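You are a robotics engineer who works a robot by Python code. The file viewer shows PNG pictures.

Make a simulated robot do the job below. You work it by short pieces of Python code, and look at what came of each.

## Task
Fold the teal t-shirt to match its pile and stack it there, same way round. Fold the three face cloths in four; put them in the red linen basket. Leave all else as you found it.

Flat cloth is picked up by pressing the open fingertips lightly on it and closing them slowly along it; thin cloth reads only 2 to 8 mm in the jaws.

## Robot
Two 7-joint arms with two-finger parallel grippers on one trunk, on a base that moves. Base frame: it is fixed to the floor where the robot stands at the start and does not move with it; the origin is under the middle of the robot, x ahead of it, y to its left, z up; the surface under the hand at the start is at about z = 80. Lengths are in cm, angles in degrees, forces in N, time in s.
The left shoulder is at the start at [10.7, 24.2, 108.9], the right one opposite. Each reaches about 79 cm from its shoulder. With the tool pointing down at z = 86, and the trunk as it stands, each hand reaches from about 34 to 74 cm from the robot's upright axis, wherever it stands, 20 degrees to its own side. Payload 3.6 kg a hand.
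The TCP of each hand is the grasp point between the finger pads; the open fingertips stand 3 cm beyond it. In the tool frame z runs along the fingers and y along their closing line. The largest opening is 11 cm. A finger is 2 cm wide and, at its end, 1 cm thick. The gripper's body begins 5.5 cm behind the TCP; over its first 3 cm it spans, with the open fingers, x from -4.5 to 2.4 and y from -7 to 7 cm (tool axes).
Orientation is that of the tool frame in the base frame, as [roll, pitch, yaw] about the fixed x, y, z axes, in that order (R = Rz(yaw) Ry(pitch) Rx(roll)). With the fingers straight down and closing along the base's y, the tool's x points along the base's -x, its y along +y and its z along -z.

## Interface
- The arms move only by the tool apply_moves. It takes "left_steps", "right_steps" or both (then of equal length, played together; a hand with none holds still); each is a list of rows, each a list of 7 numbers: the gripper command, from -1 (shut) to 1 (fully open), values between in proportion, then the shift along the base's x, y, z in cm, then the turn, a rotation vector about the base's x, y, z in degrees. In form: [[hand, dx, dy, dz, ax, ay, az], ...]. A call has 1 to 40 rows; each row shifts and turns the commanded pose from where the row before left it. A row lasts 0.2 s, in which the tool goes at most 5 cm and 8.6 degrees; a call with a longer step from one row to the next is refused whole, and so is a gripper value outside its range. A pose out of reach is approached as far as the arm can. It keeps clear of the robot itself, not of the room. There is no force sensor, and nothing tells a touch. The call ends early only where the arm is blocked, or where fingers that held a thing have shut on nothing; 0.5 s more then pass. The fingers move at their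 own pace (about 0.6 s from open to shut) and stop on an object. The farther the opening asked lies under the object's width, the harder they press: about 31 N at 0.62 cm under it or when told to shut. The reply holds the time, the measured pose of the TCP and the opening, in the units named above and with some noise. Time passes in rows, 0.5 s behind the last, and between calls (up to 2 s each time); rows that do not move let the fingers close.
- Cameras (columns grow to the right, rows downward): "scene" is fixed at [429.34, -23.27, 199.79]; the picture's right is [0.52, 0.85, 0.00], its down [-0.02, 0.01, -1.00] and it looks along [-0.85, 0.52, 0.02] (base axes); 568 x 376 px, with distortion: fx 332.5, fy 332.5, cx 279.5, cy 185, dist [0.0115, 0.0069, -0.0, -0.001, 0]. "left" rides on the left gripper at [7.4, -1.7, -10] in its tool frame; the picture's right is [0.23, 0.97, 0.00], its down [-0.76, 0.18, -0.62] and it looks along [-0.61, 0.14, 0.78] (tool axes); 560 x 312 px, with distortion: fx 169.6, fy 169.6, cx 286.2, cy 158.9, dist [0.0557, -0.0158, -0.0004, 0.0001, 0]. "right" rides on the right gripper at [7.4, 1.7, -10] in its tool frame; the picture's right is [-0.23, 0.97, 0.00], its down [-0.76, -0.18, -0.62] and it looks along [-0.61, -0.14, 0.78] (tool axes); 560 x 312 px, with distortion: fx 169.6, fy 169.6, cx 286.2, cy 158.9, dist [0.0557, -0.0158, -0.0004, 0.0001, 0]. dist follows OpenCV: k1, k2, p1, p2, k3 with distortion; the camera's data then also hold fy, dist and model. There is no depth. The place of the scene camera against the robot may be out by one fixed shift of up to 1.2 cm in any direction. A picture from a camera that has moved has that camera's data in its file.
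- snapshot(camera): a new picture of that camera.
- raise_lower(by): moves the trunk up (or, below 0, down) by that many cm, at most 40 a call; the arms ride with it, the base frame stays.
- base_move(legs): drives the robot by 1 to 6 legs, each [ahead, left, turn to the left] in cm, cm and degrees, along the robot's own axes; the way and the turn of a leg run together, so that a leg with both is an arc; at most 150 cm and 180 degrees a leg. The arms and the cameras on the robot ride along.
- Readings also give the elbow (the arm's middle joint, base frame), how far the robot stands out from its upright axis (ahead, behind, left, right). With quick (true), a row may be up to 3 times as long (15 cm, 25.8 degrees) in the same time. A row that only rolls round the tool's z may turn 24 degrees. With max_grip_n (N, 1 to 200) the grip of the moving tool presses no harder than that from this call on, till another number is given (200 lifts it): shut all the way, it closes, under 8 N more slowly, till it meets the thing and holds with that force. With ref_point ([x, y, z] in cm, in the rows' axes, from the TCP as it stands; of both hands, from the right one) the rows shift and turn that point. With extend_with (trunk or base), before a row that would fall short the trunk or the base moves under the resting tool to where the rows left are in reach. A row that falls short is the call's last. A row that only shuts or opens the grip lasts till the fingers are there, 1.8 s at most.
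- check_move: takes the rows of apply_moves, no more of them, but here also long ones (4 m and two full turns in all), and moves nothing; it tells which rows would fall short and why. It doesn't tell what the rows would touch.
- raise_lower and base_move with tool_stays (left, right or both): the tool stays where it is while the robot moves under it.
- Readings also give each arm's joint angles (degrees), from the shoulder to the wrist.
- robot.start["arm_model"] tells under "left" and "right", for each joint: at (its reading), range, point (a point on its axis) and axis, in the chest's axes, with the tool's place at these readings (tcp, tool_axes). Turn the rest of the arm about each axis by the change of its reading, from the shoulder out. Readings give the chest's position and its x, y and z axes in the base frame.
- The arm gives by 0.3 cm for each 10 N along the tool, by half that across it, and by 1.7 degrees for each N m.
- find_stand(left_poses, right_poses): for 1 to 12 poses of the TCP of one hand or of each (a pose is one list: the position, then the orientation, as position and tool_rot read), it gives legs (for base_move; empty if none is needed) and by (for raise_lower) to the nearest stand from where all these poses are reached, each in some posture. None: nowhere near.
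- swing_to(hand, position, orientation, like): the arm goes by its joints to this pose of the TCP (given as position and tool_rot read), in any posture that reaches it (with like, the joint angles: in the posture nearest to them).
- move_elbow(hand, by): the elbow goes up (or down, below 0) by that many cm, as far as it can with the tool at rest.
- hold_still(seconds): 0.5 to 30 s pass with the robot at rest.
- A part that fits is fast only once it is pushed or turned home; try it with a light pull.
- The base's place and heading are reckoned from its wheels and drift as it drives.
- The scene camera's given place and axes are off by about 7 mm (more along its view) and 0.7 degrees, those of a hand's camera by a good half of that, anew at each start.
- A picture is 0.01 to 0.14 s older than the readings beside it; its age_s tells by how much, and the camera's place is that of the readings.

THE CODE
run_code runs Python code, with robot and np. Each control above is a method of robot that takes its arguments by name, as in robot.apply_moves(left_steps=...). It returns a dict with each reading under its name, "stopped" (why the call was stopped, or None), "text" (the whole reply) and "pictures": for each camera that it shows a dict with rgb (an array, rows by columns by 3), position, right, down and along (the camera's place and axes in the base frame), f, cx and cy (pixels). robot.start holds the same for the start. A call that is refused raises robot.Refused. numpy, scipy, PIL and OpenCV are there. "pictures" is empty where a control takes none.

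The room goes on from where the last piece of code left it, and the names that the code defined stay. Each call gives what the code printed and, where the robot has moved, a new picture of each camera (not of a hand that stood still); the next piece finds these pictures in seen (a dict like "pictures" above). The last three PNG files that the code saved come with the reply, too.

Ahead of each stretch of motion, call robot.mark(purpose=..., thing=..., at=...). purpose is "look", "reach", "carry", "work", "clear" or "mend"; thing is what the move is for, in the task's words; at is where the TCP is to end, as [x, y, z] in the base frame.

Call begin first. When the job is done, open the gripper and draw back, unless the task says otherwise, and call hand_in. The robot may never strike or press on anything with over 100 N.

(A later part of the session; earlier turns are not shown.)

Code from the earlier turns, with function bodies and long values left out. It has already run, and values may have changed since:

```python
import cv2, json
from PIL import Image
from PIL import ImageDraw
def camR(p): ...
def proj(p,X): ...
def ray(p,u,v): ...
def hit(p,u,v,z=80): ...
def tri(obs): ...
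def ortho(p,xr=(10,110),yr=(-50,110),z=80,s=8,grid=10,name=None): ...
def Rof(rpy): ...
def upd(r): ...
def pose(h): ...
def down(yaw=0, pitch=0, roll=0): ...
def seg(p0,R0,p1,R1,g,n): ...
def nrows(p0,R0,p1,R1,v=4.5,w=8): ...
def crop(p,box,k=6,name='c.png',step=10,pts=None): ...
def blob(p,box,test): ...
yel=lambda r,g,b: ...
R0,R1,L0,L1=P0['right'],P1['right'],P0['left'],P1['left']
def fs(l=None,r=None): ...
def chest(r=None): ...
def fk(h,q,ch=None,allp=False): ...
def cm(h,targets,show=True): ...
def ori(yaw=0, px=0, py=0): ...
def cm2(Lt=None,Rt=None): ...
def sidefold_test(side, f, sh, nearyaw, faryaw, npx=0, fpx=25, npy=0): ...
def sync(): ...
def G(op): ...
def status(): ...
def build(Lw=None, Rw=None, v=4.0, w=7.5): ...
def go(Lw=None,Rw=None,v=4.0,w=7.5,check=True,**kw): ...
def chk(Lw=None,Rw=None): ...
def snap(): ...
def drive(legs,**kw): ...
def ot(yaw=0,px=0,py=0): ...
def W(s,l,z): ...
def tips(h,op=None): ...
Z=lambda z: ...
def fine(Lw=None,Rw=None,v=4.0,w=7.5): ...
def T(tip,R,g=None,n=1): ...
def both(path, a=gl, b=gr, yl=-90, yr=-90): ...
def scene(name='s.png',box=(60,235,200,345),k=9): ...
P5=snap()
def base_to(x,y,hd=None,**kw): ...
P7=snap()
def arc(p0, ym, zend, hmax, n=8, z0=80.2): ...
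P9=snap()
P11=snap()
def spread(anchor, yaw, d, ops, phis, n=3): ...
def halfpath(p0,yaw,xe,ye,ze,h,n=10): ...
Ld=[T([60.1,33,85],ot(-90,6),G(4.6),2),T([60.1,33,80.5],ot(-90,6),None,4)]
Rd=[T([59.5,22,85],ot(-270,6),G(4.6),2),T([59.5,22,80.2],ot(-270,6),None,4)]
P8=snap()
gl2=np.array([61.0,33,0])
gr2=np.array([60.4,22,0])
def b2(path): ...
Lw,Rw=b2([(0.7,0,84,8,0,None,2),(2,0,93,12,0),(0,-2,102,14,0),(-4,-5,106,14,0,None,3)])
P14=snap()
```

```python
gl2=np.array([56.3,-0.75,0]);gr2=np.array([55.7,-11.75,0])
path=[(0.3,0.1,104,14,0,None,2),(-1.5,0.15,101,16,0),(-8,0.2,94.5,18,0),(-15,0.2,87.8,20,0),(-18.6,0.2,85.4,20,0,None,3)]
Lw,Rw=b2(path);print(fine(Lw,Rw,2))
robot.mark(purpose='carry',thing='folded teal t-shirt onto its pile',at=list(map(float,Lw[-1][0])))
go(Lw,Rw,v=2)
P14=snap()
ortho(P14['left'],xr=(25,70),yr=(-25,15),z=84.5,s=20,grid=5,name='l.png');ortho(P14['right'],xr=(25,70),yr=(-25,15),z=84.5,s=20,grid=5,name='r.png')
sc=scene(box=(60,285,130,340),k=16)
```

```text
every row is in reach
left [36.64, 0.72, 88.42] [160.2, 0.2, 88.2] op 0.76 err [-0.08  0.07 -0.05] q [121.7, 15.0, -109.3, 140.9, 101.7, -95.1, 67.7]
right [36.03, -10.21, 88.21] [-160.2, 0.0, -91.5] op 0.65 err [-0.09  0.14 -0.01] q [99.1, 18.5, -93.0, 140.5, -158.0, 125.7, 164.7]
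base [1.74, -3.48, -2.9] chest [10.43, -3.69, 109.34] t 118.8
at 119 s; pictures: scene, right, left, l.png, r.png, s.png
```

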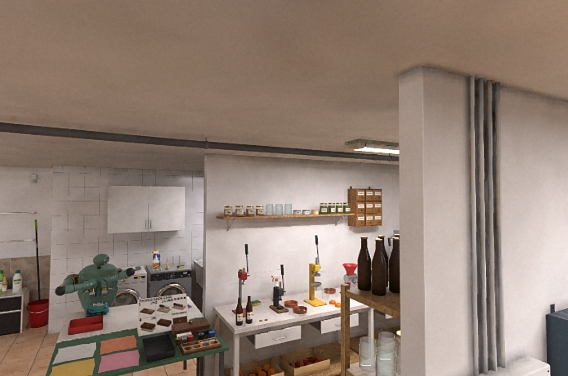

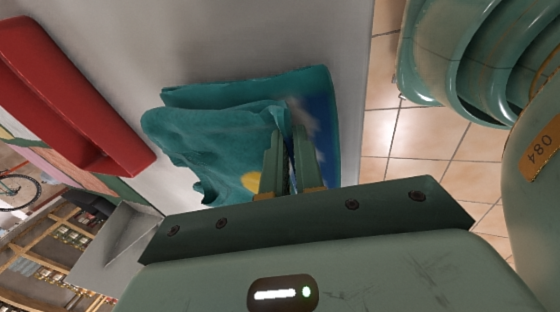

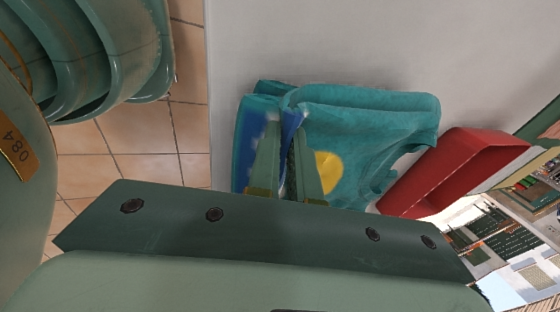

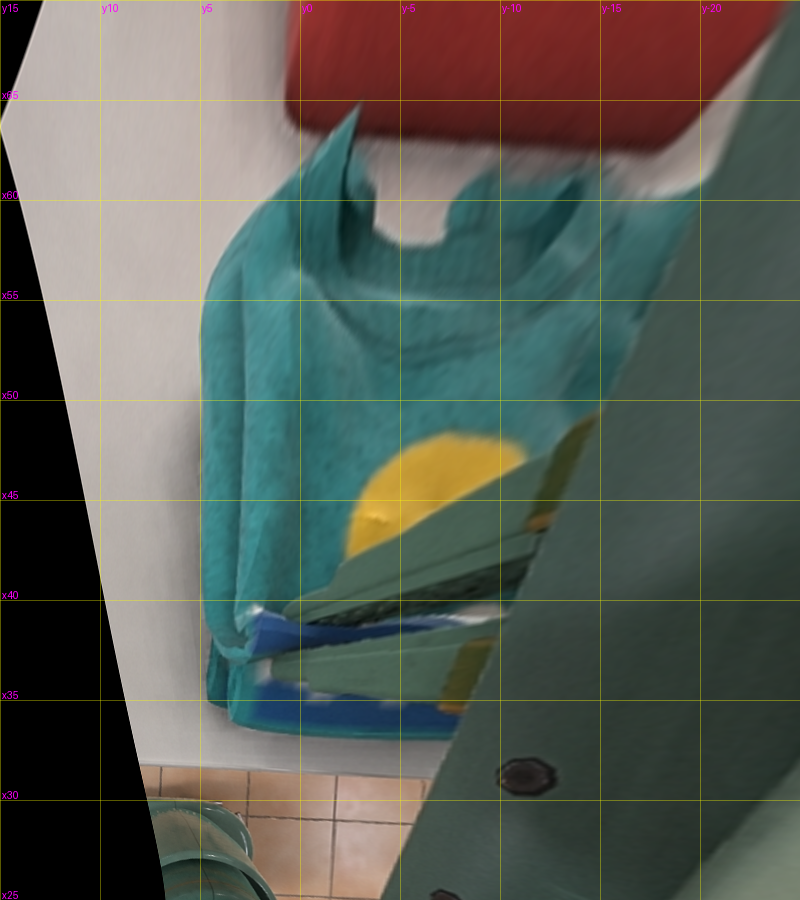

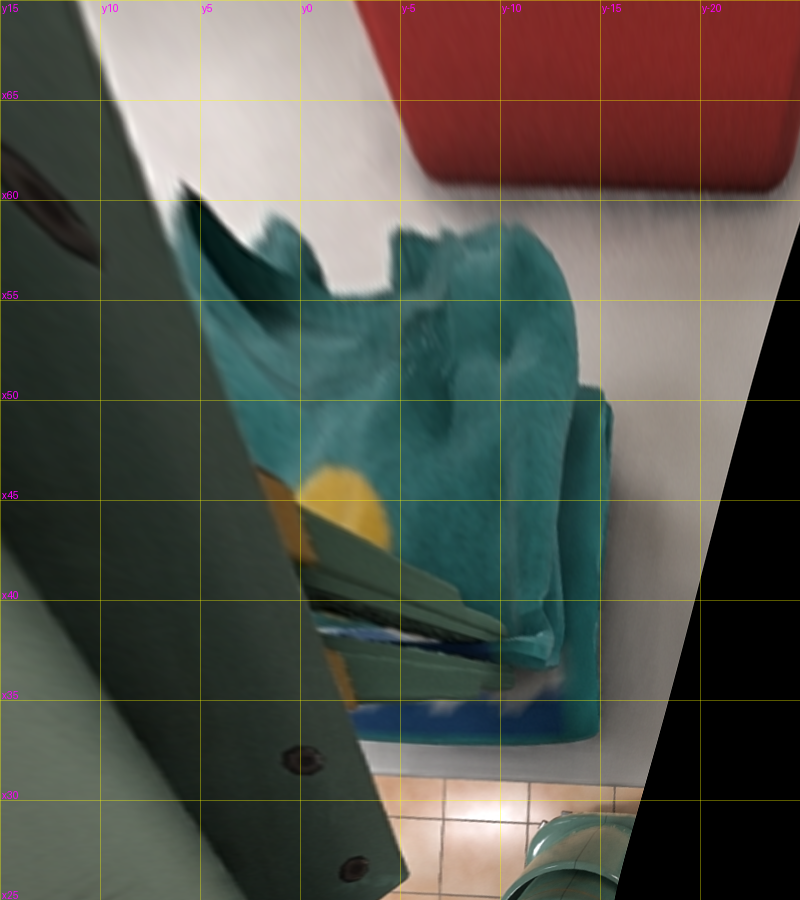

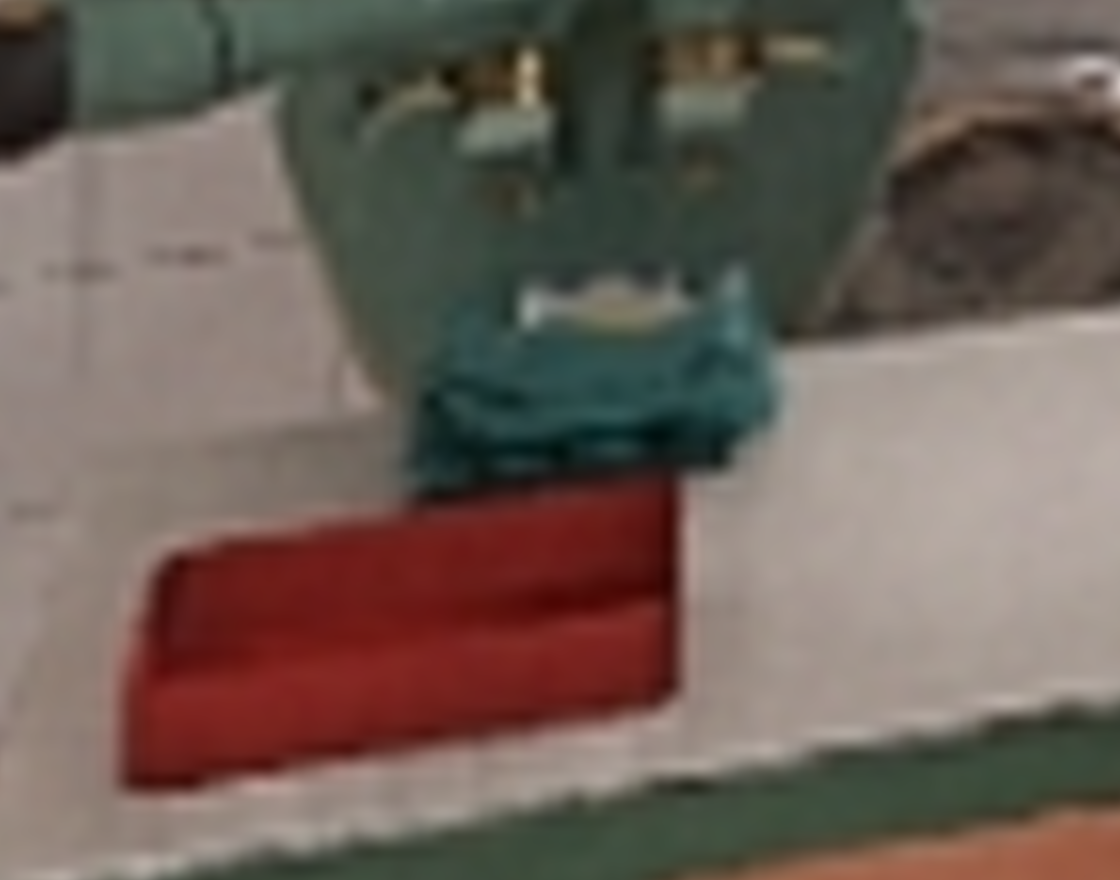

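```python
Lw,Rw=b2([(-21.0,-1.0,85.0,12,0,None,5)]);print(fine(Lw,Rw,2))
go(Lw,Rw,v=2)
P14=snap()
ortho(P14['left'],xr=(25,70),yr=(-25,15),z=84.5,s=20,grid=5,name='l.png');ortho(P14['right'],xr=(25,70),yr=(-25,15),z=84.5,s=20,grid=5,name='r.png')
```

```text
every row is in reach
left [34.65, -0.35, 88.15] [168.0, 0.1, 88.3] op 0.76 err [-0.01  0.06 -0.03] q [119.9, 14.0, -106.8, 138.4, 107.8, -91.7, 63.4]
right [33.98, -11.3, 87.95] [-168.0, 0.2, -91.7] op 0.65 err [-0.08  0.11  0.02] q [95.4, 21.6, -88.9, 141.7, -151.6, 125.3, 163.1]
base [1.74, -3.48, -2.9] chest [10.42, -3.67, 109.34] t 120.4
at 120 s; pictures: scene, right, left, l.png, r.png
```

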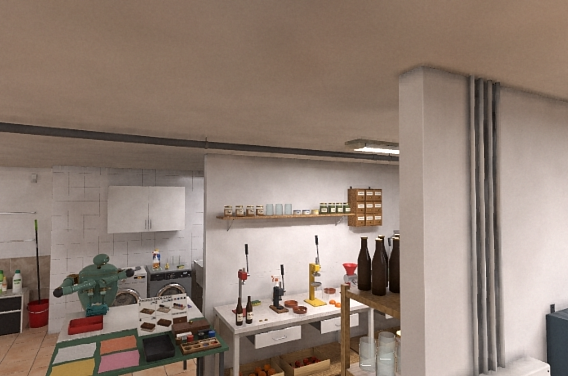

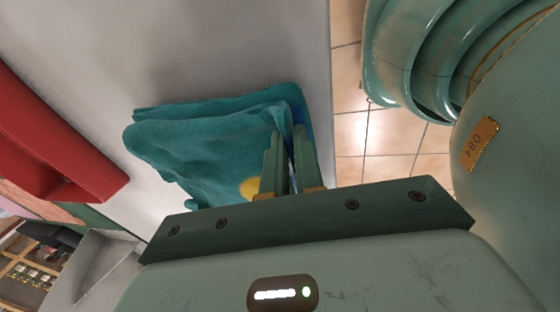

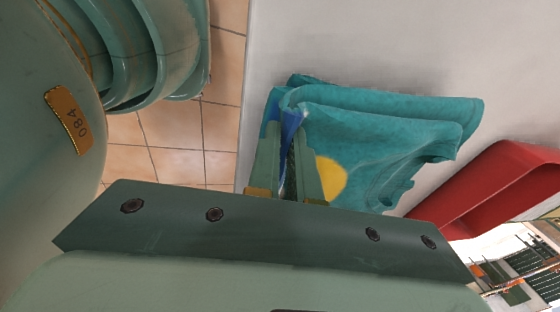

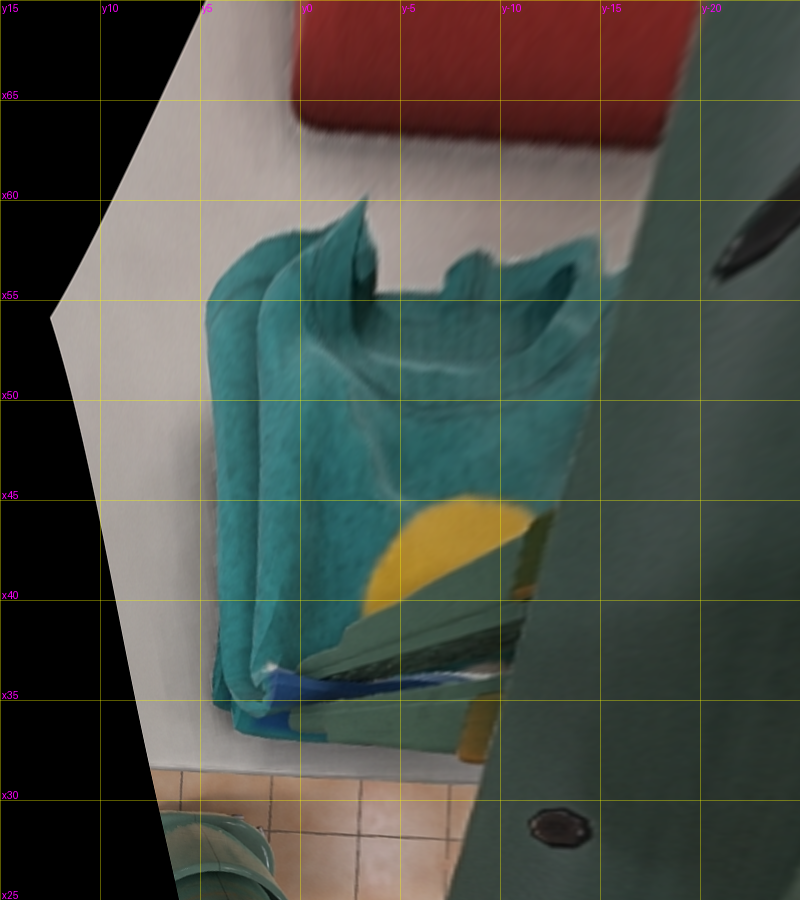

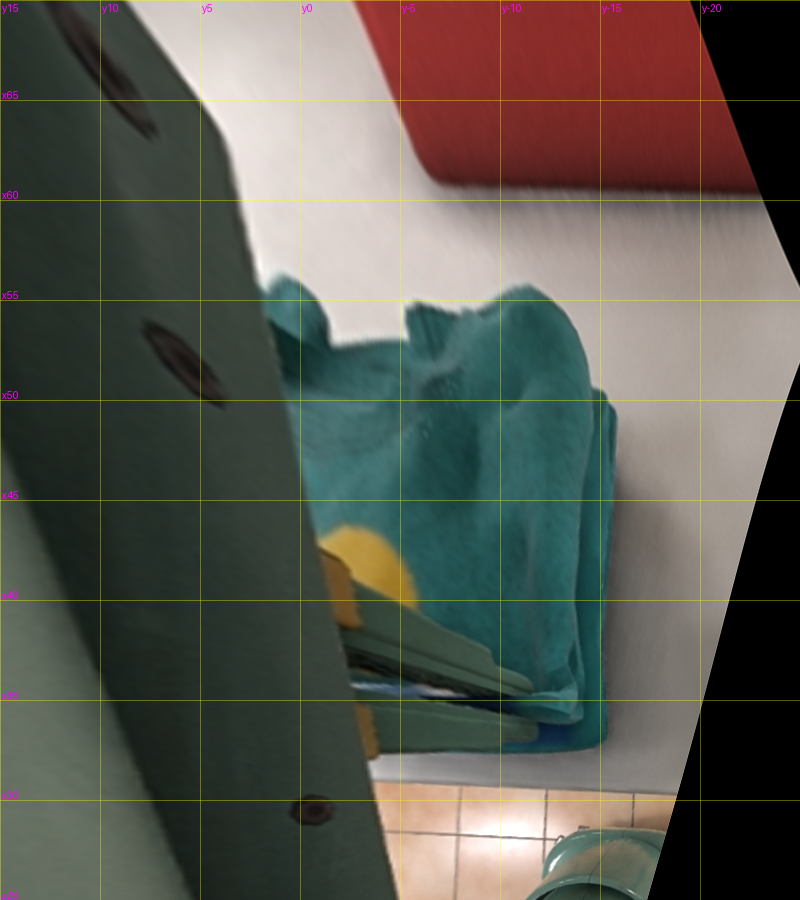

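```python
Lw,Rw=b2([(-22.0,-1.0,85.4,6,0,G(3),3),(-22.0,-1.0,90,2,0,G(3.5),3)])
Lw+=[T([42,6,100],ot(-75,0),G(5))];Rw+=[T([43,-15,100],ot(-250,0),G(5))]
print(fine(Lw,Rw))
robot.mark(purpose='clear',thing='teal t-shirt',at=[42,6,103])
go(Lw,Rw)
P15=snap()
ortho(P15['left'],xr=(27,62),yr=(-22,12),z=85.5,s=26,grid=5,name='l.png');ortho(P15['right'],xr=(27,62),yr=(-22,12),z=85.5,s=26,grid=5,name='r.png')
sc=scene(box=(60,285,130,340),k=16)
```

```text
every row is in reach
left [42.03, 6.08, 103.01] [-179.9, 0.1, 103.1] op 5.0 err [0.03 0.08 0.01] q [136.8, 35.0, -98.2, 121.5, 150.7, -103.6, 41.9]
right [42.97, -14.89, 102.9] [-179.9, 0.3, -71.6] op 5.04 err [-0.03  0.11 -0.1 ] q [115.0, 30.2, -75.6, 116.1, -119.2, 129.3, 111.3]
base [1.74, -3.48, -2.9] chest [10.58, -3.69, 108.98] t 123.5
at 124 s; pictures: scene, right, left, l.png, r.png, s.png
```

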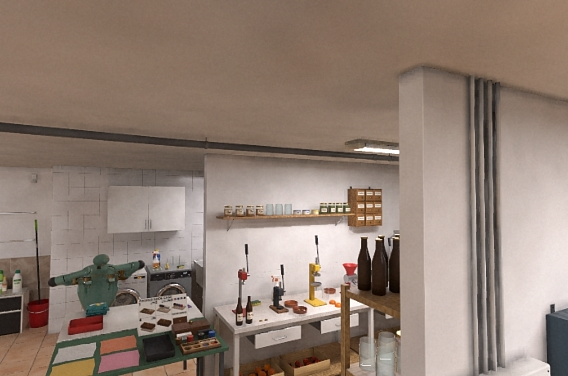

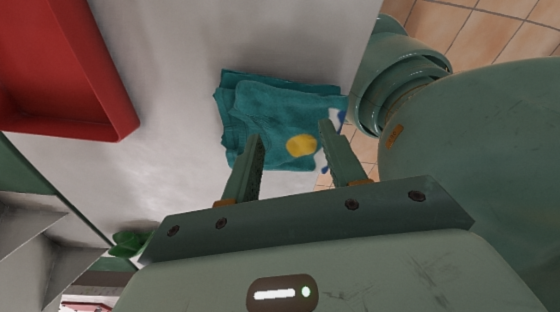

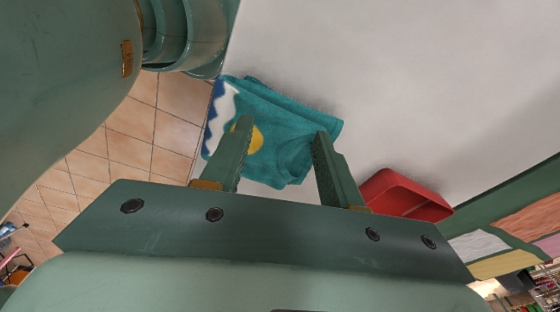

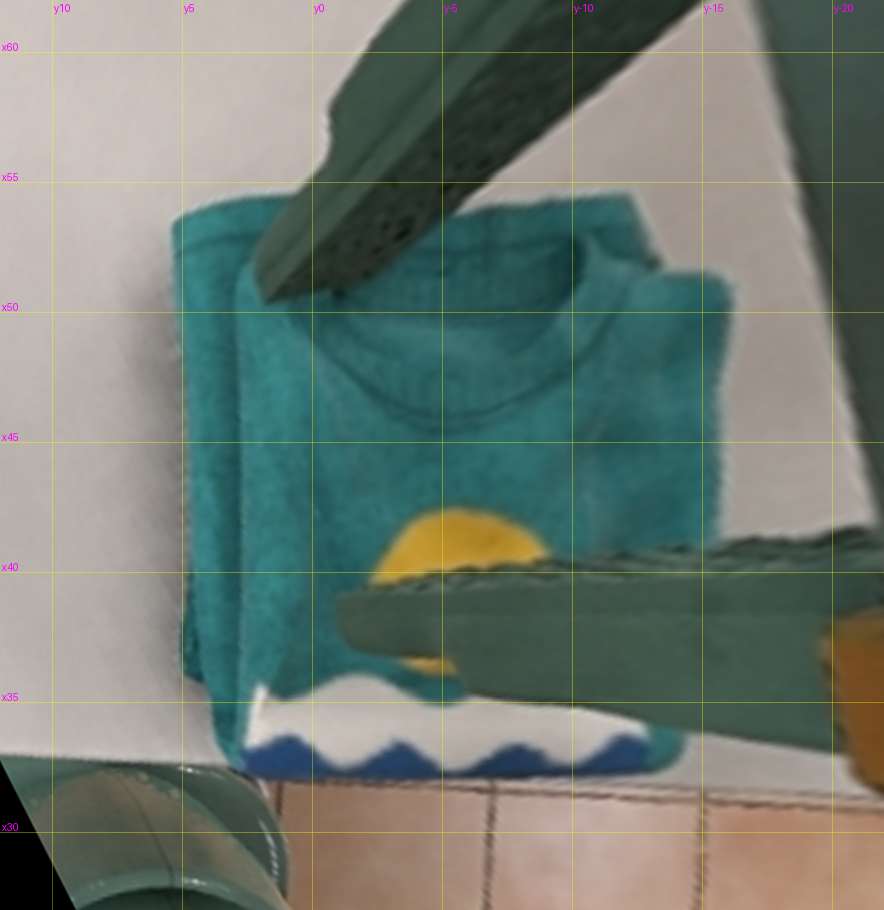

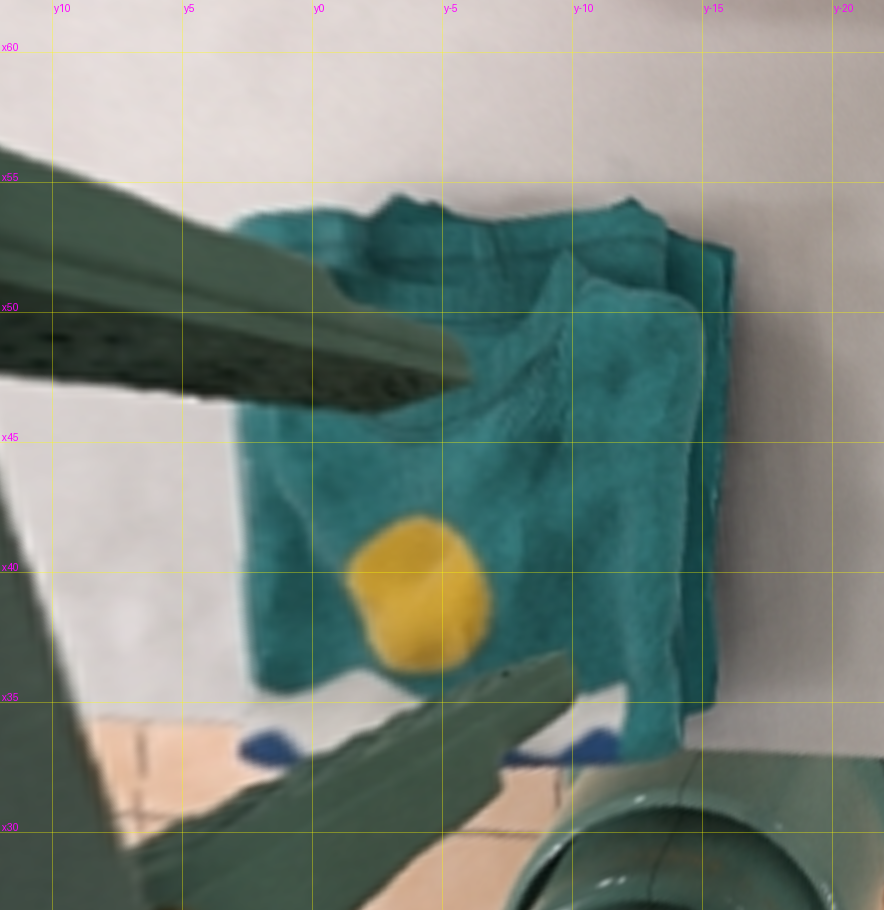

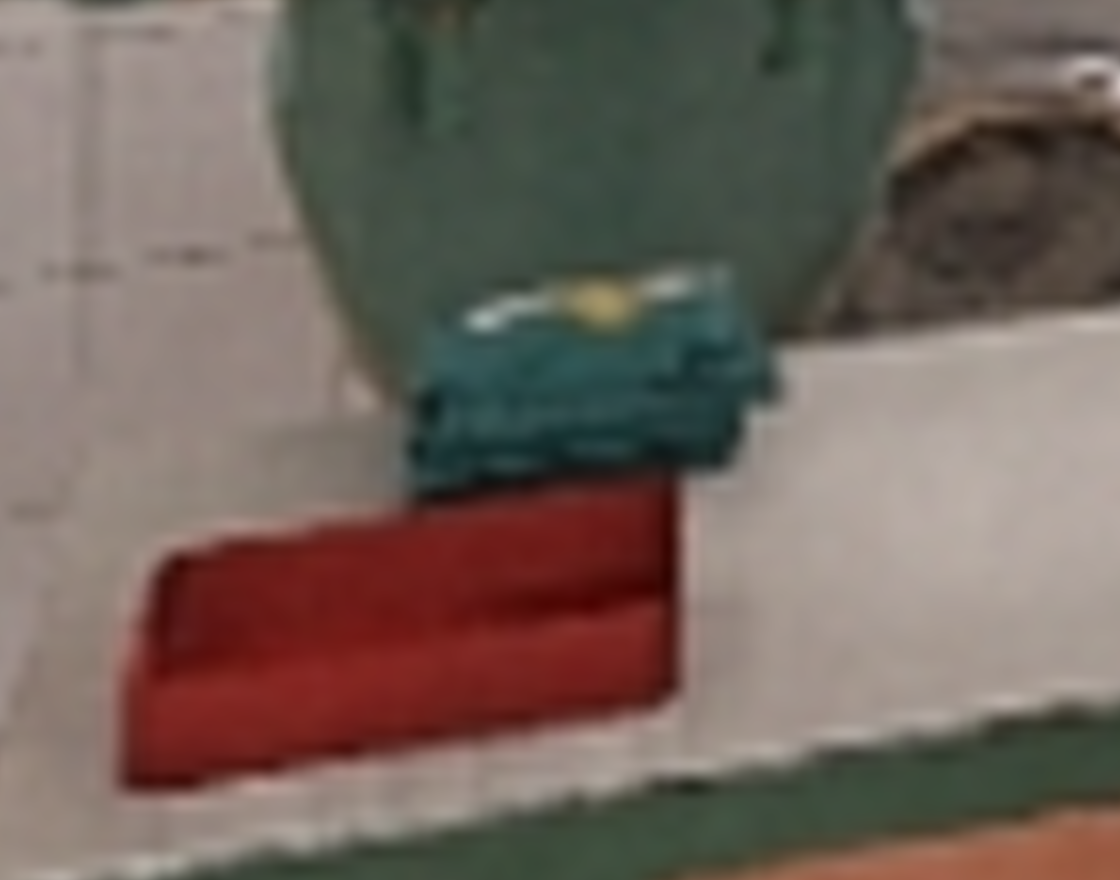

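```python
robot.mark(purpose='work',thing='teal t-shirt: square it on the pile',at=[50,4.1,87])
Lw=[T([50,8,89],ot(-90),G(4)),T([50,7.2,84.0],ot(-90),None,3),T([50,4.0,84.0],ot(-90),None,6)]
Rw=[T([47.5,-18,89],ot(-270),G(4)),T([47.5,-17.3,83.9],ot(-270),None,3),T([47.5,-16.1,83.9],ot(-270),None,6)]
go(Lw,Rw)
P16=snap()
```

```text
left [49.97, 4.09, 86.98] [-179.8, 0.2, 88.2] op 3.92 err [-0.03  0.09 -0.02] q [108.7, 29.7, -99.7, 108.4, 121.2, -97.8, 19.3]
right [47.4, -16.06, 86.88] [-180.0, -0.1, -91.7] op 3.96 err [-0.1   0.04 -0.02] q [94.7, 32.0, -83.6, 112.8, -135.7, 115.8, 130.2]
base [1.74, -3.48, -2.9] chest [10.58, -3.7, 108.98] t 127.2
at 127 s; pictures: scene, right, left
```

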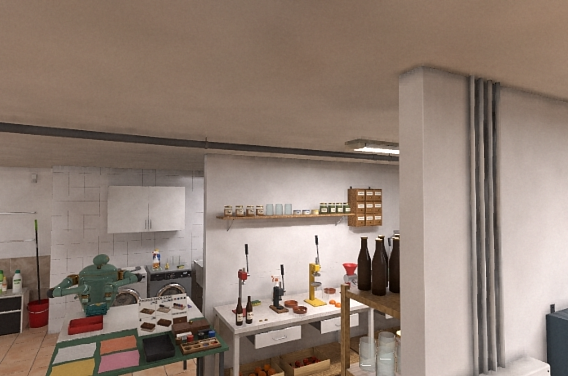

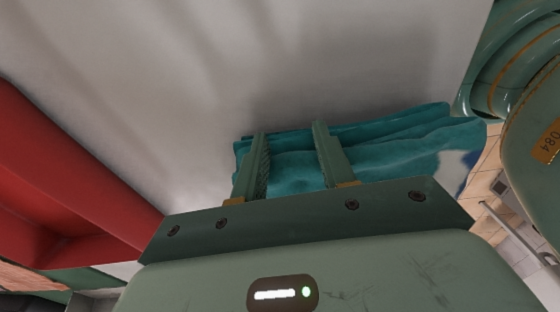

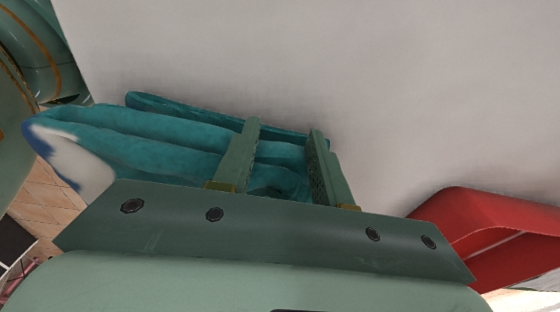

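```python
robot.mark(purpose='clear',thing='teal t-shirt',at=[46,12,105])
Lw=[T([50,6.5,85],ot(-90),None,2),T([49,9,93],ot(-85),None),T([46,12,103],ot(-60),G(8))]
Rw=[T([47.5,-18,85],ot(-270),None,2),T([47.5,-19,93],ot(-270),None),T([47,-16,103],ot(-270),G(8))]
go(Lw,Rw)
P16=snap()
ortho(P16['left'],xr=(27,62),yr=(-22,12),z=85,s=26,grid=5,name='l.png');ortho(P16['right'],xr=(27,62),yr=(-22,12),z=85,s=26,grid=5,name='r.png')
ortho(P14['left'],xr=(60,105),yr=(-40,10),z=80,s=18,grid=5,name='a.png')
```

```text
left [46.03, 12.07, 106.02] [180.0, 0.1, 118.4] op 8.03 err [0.03 0.07 0.02] q [142.4, 43.2, -103.5, 115.1, 156.0, -110.5, 45.8]
right [47.0, -15.94, 105.97] [180.0, 0.1, -91.7] op 7.96 err [ 0.    0.06 -0.03] q [118.9, 29.4, -76.8, 105.3, -121.3, 133.8, 119.2]
base [1.74, -3.48, -2.9] chest [10.61, -3.71, 108.97] t 129.6
at 130 s; pictures: scene, right, left, l.png, r.png, a.png
```

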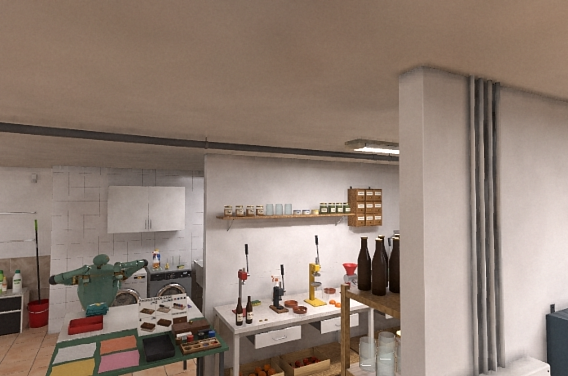

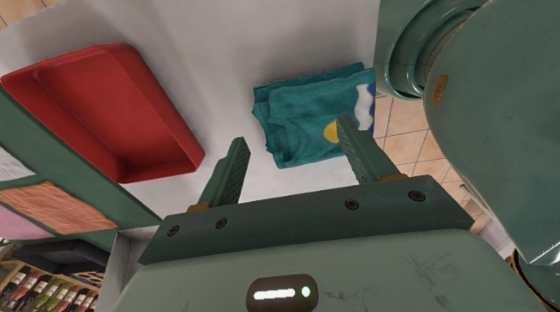

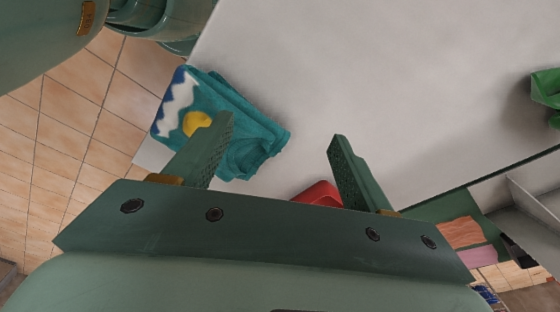

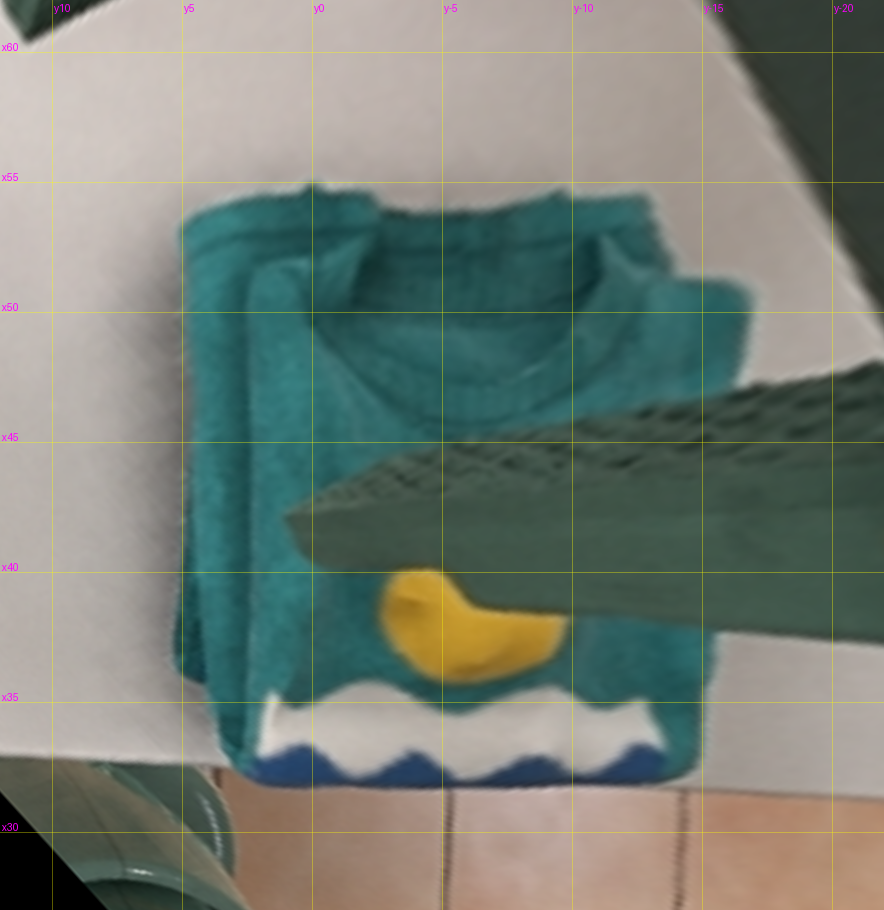

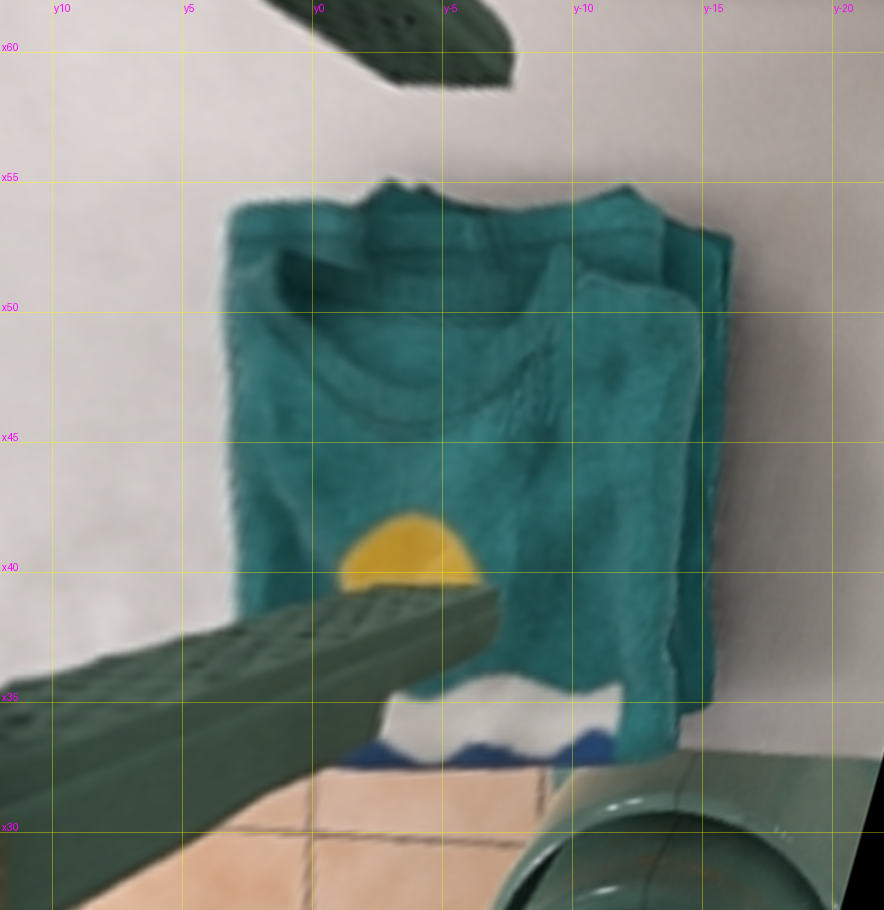

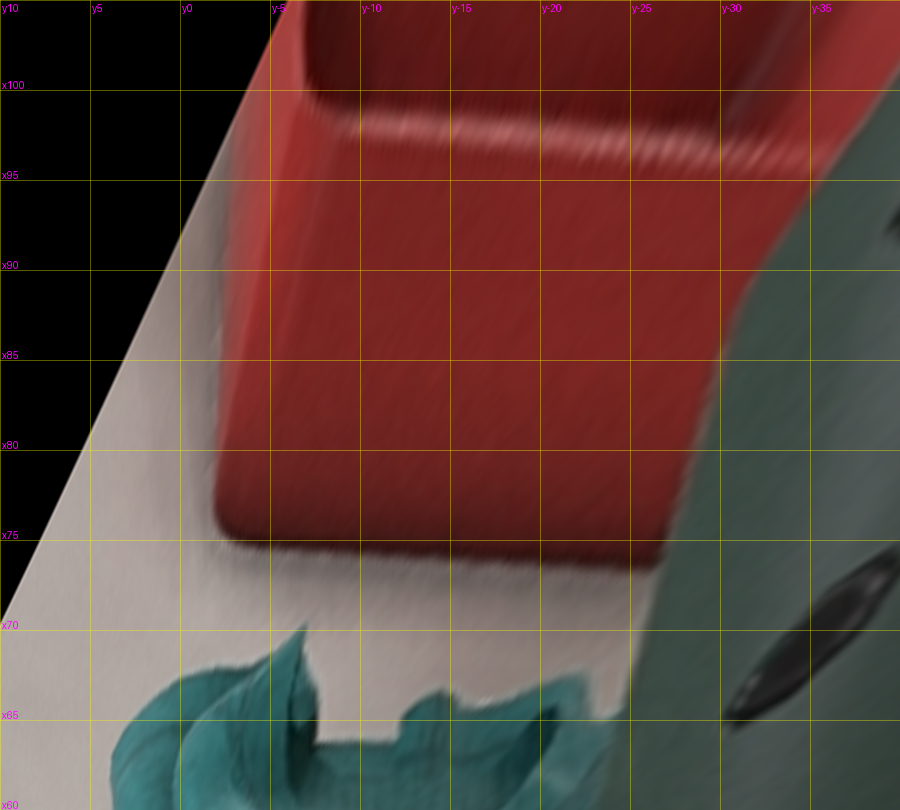

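```python
TH=-3.0
robot.mark(purpose='reach',thing='orange face cloth',at=[48,72,101])
base_to(7.5,36.0)
Lw=[T([47,73,98],ot(-5,0),G(6))];Rw=[T([56,48,97],ot(-270,0,12),G(6))]
print(fine(Lw,Rw))
go(Lw,Rw,v=4.5,w=8.4)
C0=snap()
Image.fromarray(C0['left']['rgb']).resize((1680,936),Image.LANCZOS).save('l.png')
Image.fromarray(C0['right']['rgb']).resize((1680,936),Image.LANCZOS).save('r.png')
```

```text
left [51.98, 51.39, 106.0] [180.0, 0.1, 118.4] op 8.03 err [0. 0. 0.] q [142.4, 43.2, -103.5, 115.1, 155.9, -110.5, 45.7]
right [52.99, 23.36, 106.0] [-179.9, 0.1, -91.6] op 7.96 err [0. 0. 0.] q [118.9, 29.5, -76.8, 105.4, -121.3, 133.8, 119.2]
base [7.45, 36.21, -2.8] chest [16.58, 35.61, 108.98] t 132.5
every row is in reach
left [47.01, 73.0, 101.04] [179.9, 0.1, 172.1] op 6.01 err [0.01 0.   0.04] q [150.1, 85.8, -113.3, 126.0, 156.0, -134.6, 86.8]
right [55.97, 47.32, 99.91] [180.0, 12.1, -92.9] op 5.98 err [ 0.   -0.06 -0.02] q [106.7, -7.3, -73.8, 75.5, -128.7, 115.3, 135.0]
base [7.45, 36.22, -2.8] chest [16.55, 35.55, 109.05] t 134.7
at 135 s; pictures: scene, right, left, l.png, r.png
```

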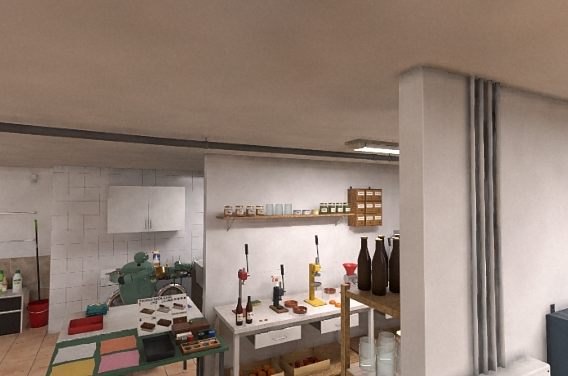

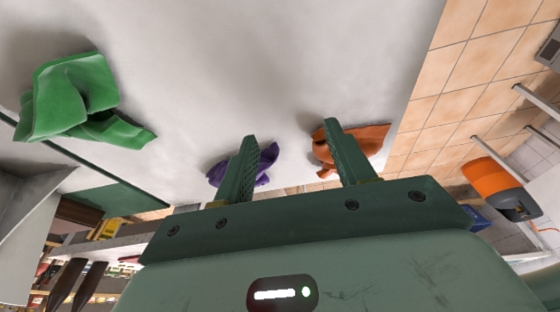

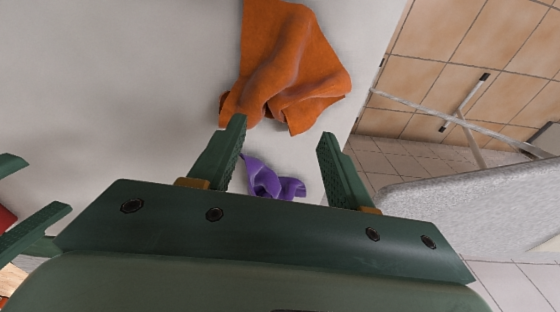

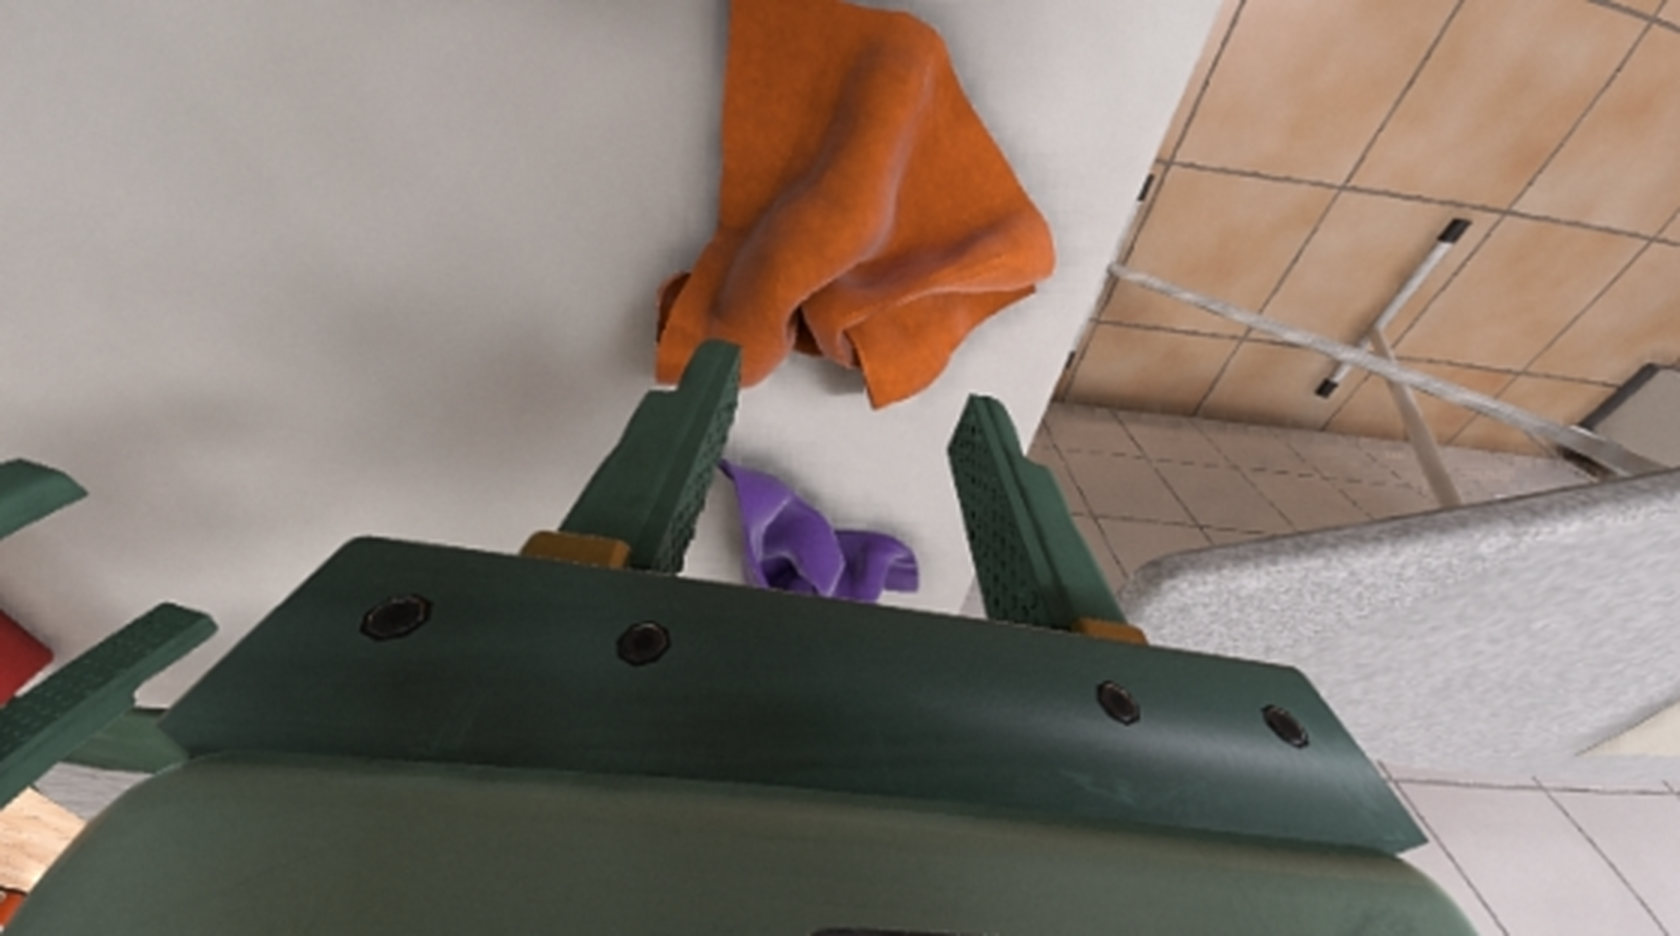

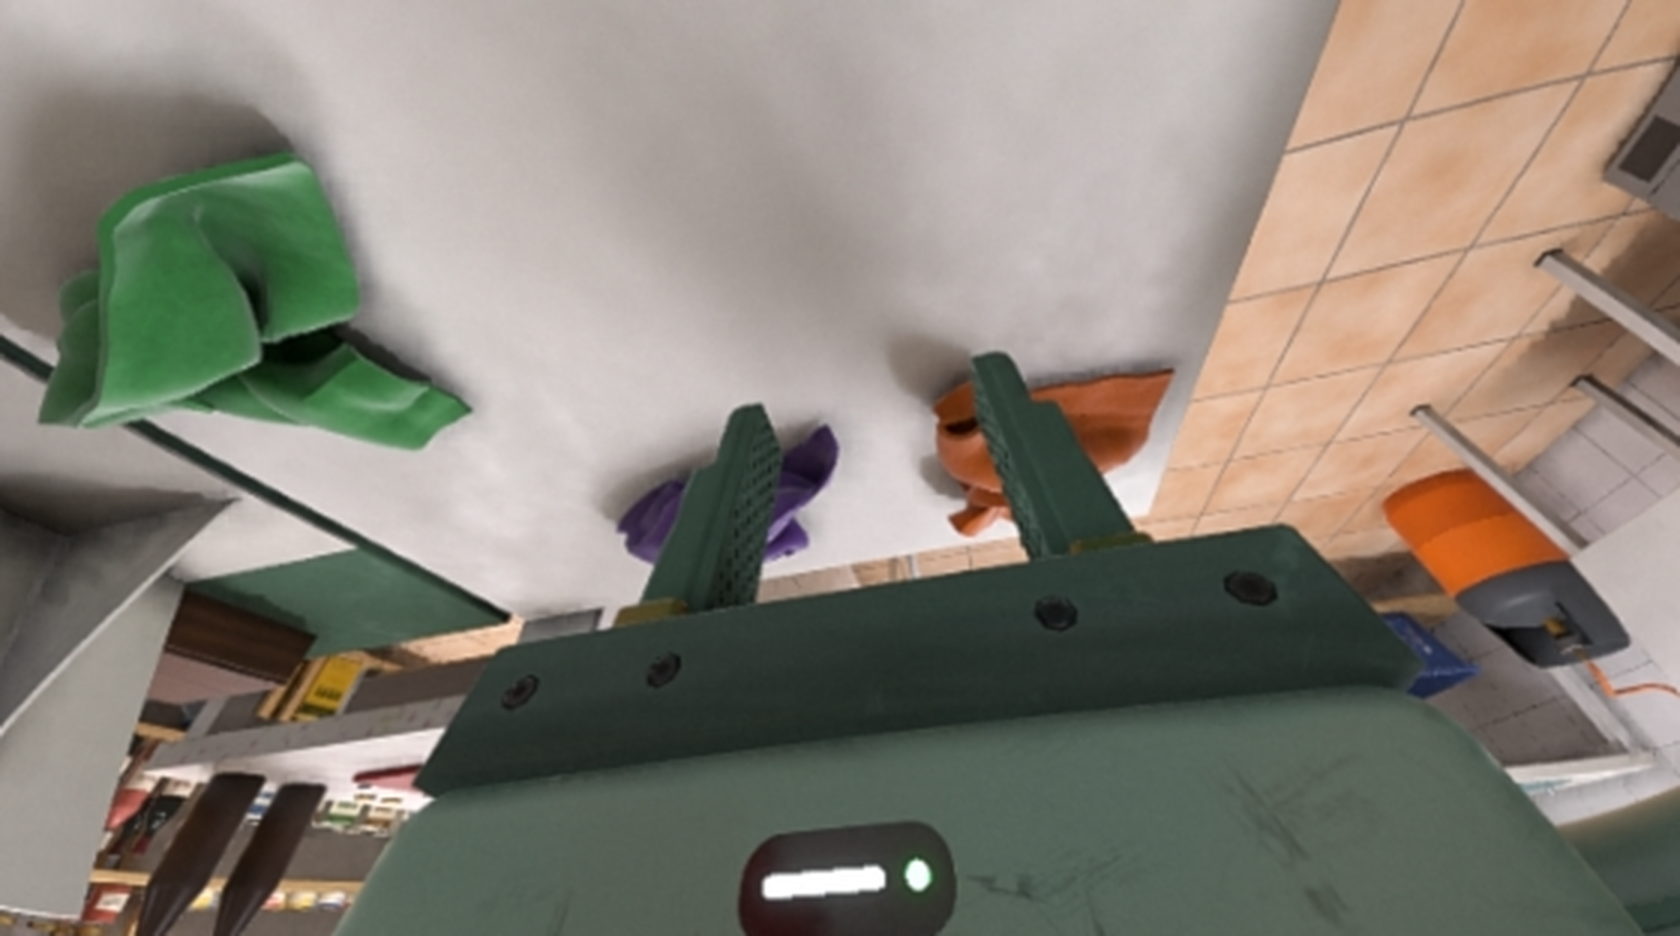

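```python
def vcam(p,X,half=13,N=600,grid=True):
    # virtual pinhole view of picture p centred on world point X, z up
    o=np.asarray(p['position']); a=np.asarray(X,float)-o; D=np.linalg.norm(a); a/=D
    up=np.array([0,0,1.]) if abs(a[2])<0.9 else np.array([1.,0,0])
    rt=np.cross(a,up); rt/=np.linalg.norm(rt); dn=np.cross(a,rt); f=N/2/(half/D)
    u,v=np.meshgrid(np.arange(N)-N/2,np.arange(N)-N/2)
    Pn=o+D*(a+u[...,None]*rt/f+v[...,None]*dn/f)
    uu,vv=proj(p,Pn)
    im=cv2.remap(np.ascontiguousarray(p['rgb']),uu.astype(np.float32),vv.astype(np.float32),cv2.INTER_CUBIC)
    return dict(rgb=im,position=o,right=rt,down=dn,along=a,f=f,fy=f,cx=N/2,cy=N/2,dist=np.zeros(5))
def sheet(ps,X,half=13,N=600,cols=3,name='a.png',gain=1.25,pts=None):
    V=[vcam(p,X,half,N) for p in ps]; rows=(len(V)+cols-1)//cols
    I=Image.new('RGB',(N*min(cols,len(V)),N*rows))
    for i,v in enumerate(V):
        J=Image.fromarray(np.clip(v['rgb']*gain,0,255).astype(np.uint8)); d=ImageDraw.Draw(J,'RGBA')
        for k in range(0,N,50):
            d.line([(k,0),(k,N)],fill=(255,255,0,45));d.line([(0,k),(N,k)],fill=(255,255,0,45));d.text((k+2,2),str(k),fill=(0,0,255,255));d.text((2,k+2),str(k),fill=(0,0,255,255))
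        d.text((60,N-14),f"#{i} cam {np.round(v['position'])}",fill=(0,0,255,255))
        for j,Q in enumerate(pts or []):
            u,w=proj(v,Q); d.ellipse([u-4,w-4,u+4,w+4],outline=(0,255,255,255),width=2); d.text((u+5,w-12),str(j),fill=(0,255,255,255))
        I.paste(J,((i%cols)*N,(i//cols)*N))
    I.save(name); return V
V=sheet([C0['left'],P5['left'],P7['right'],L1,P9['right'],P11['left']],[48,74,82],half=14)
```

```text
at 135 s; pictures: a.png
```

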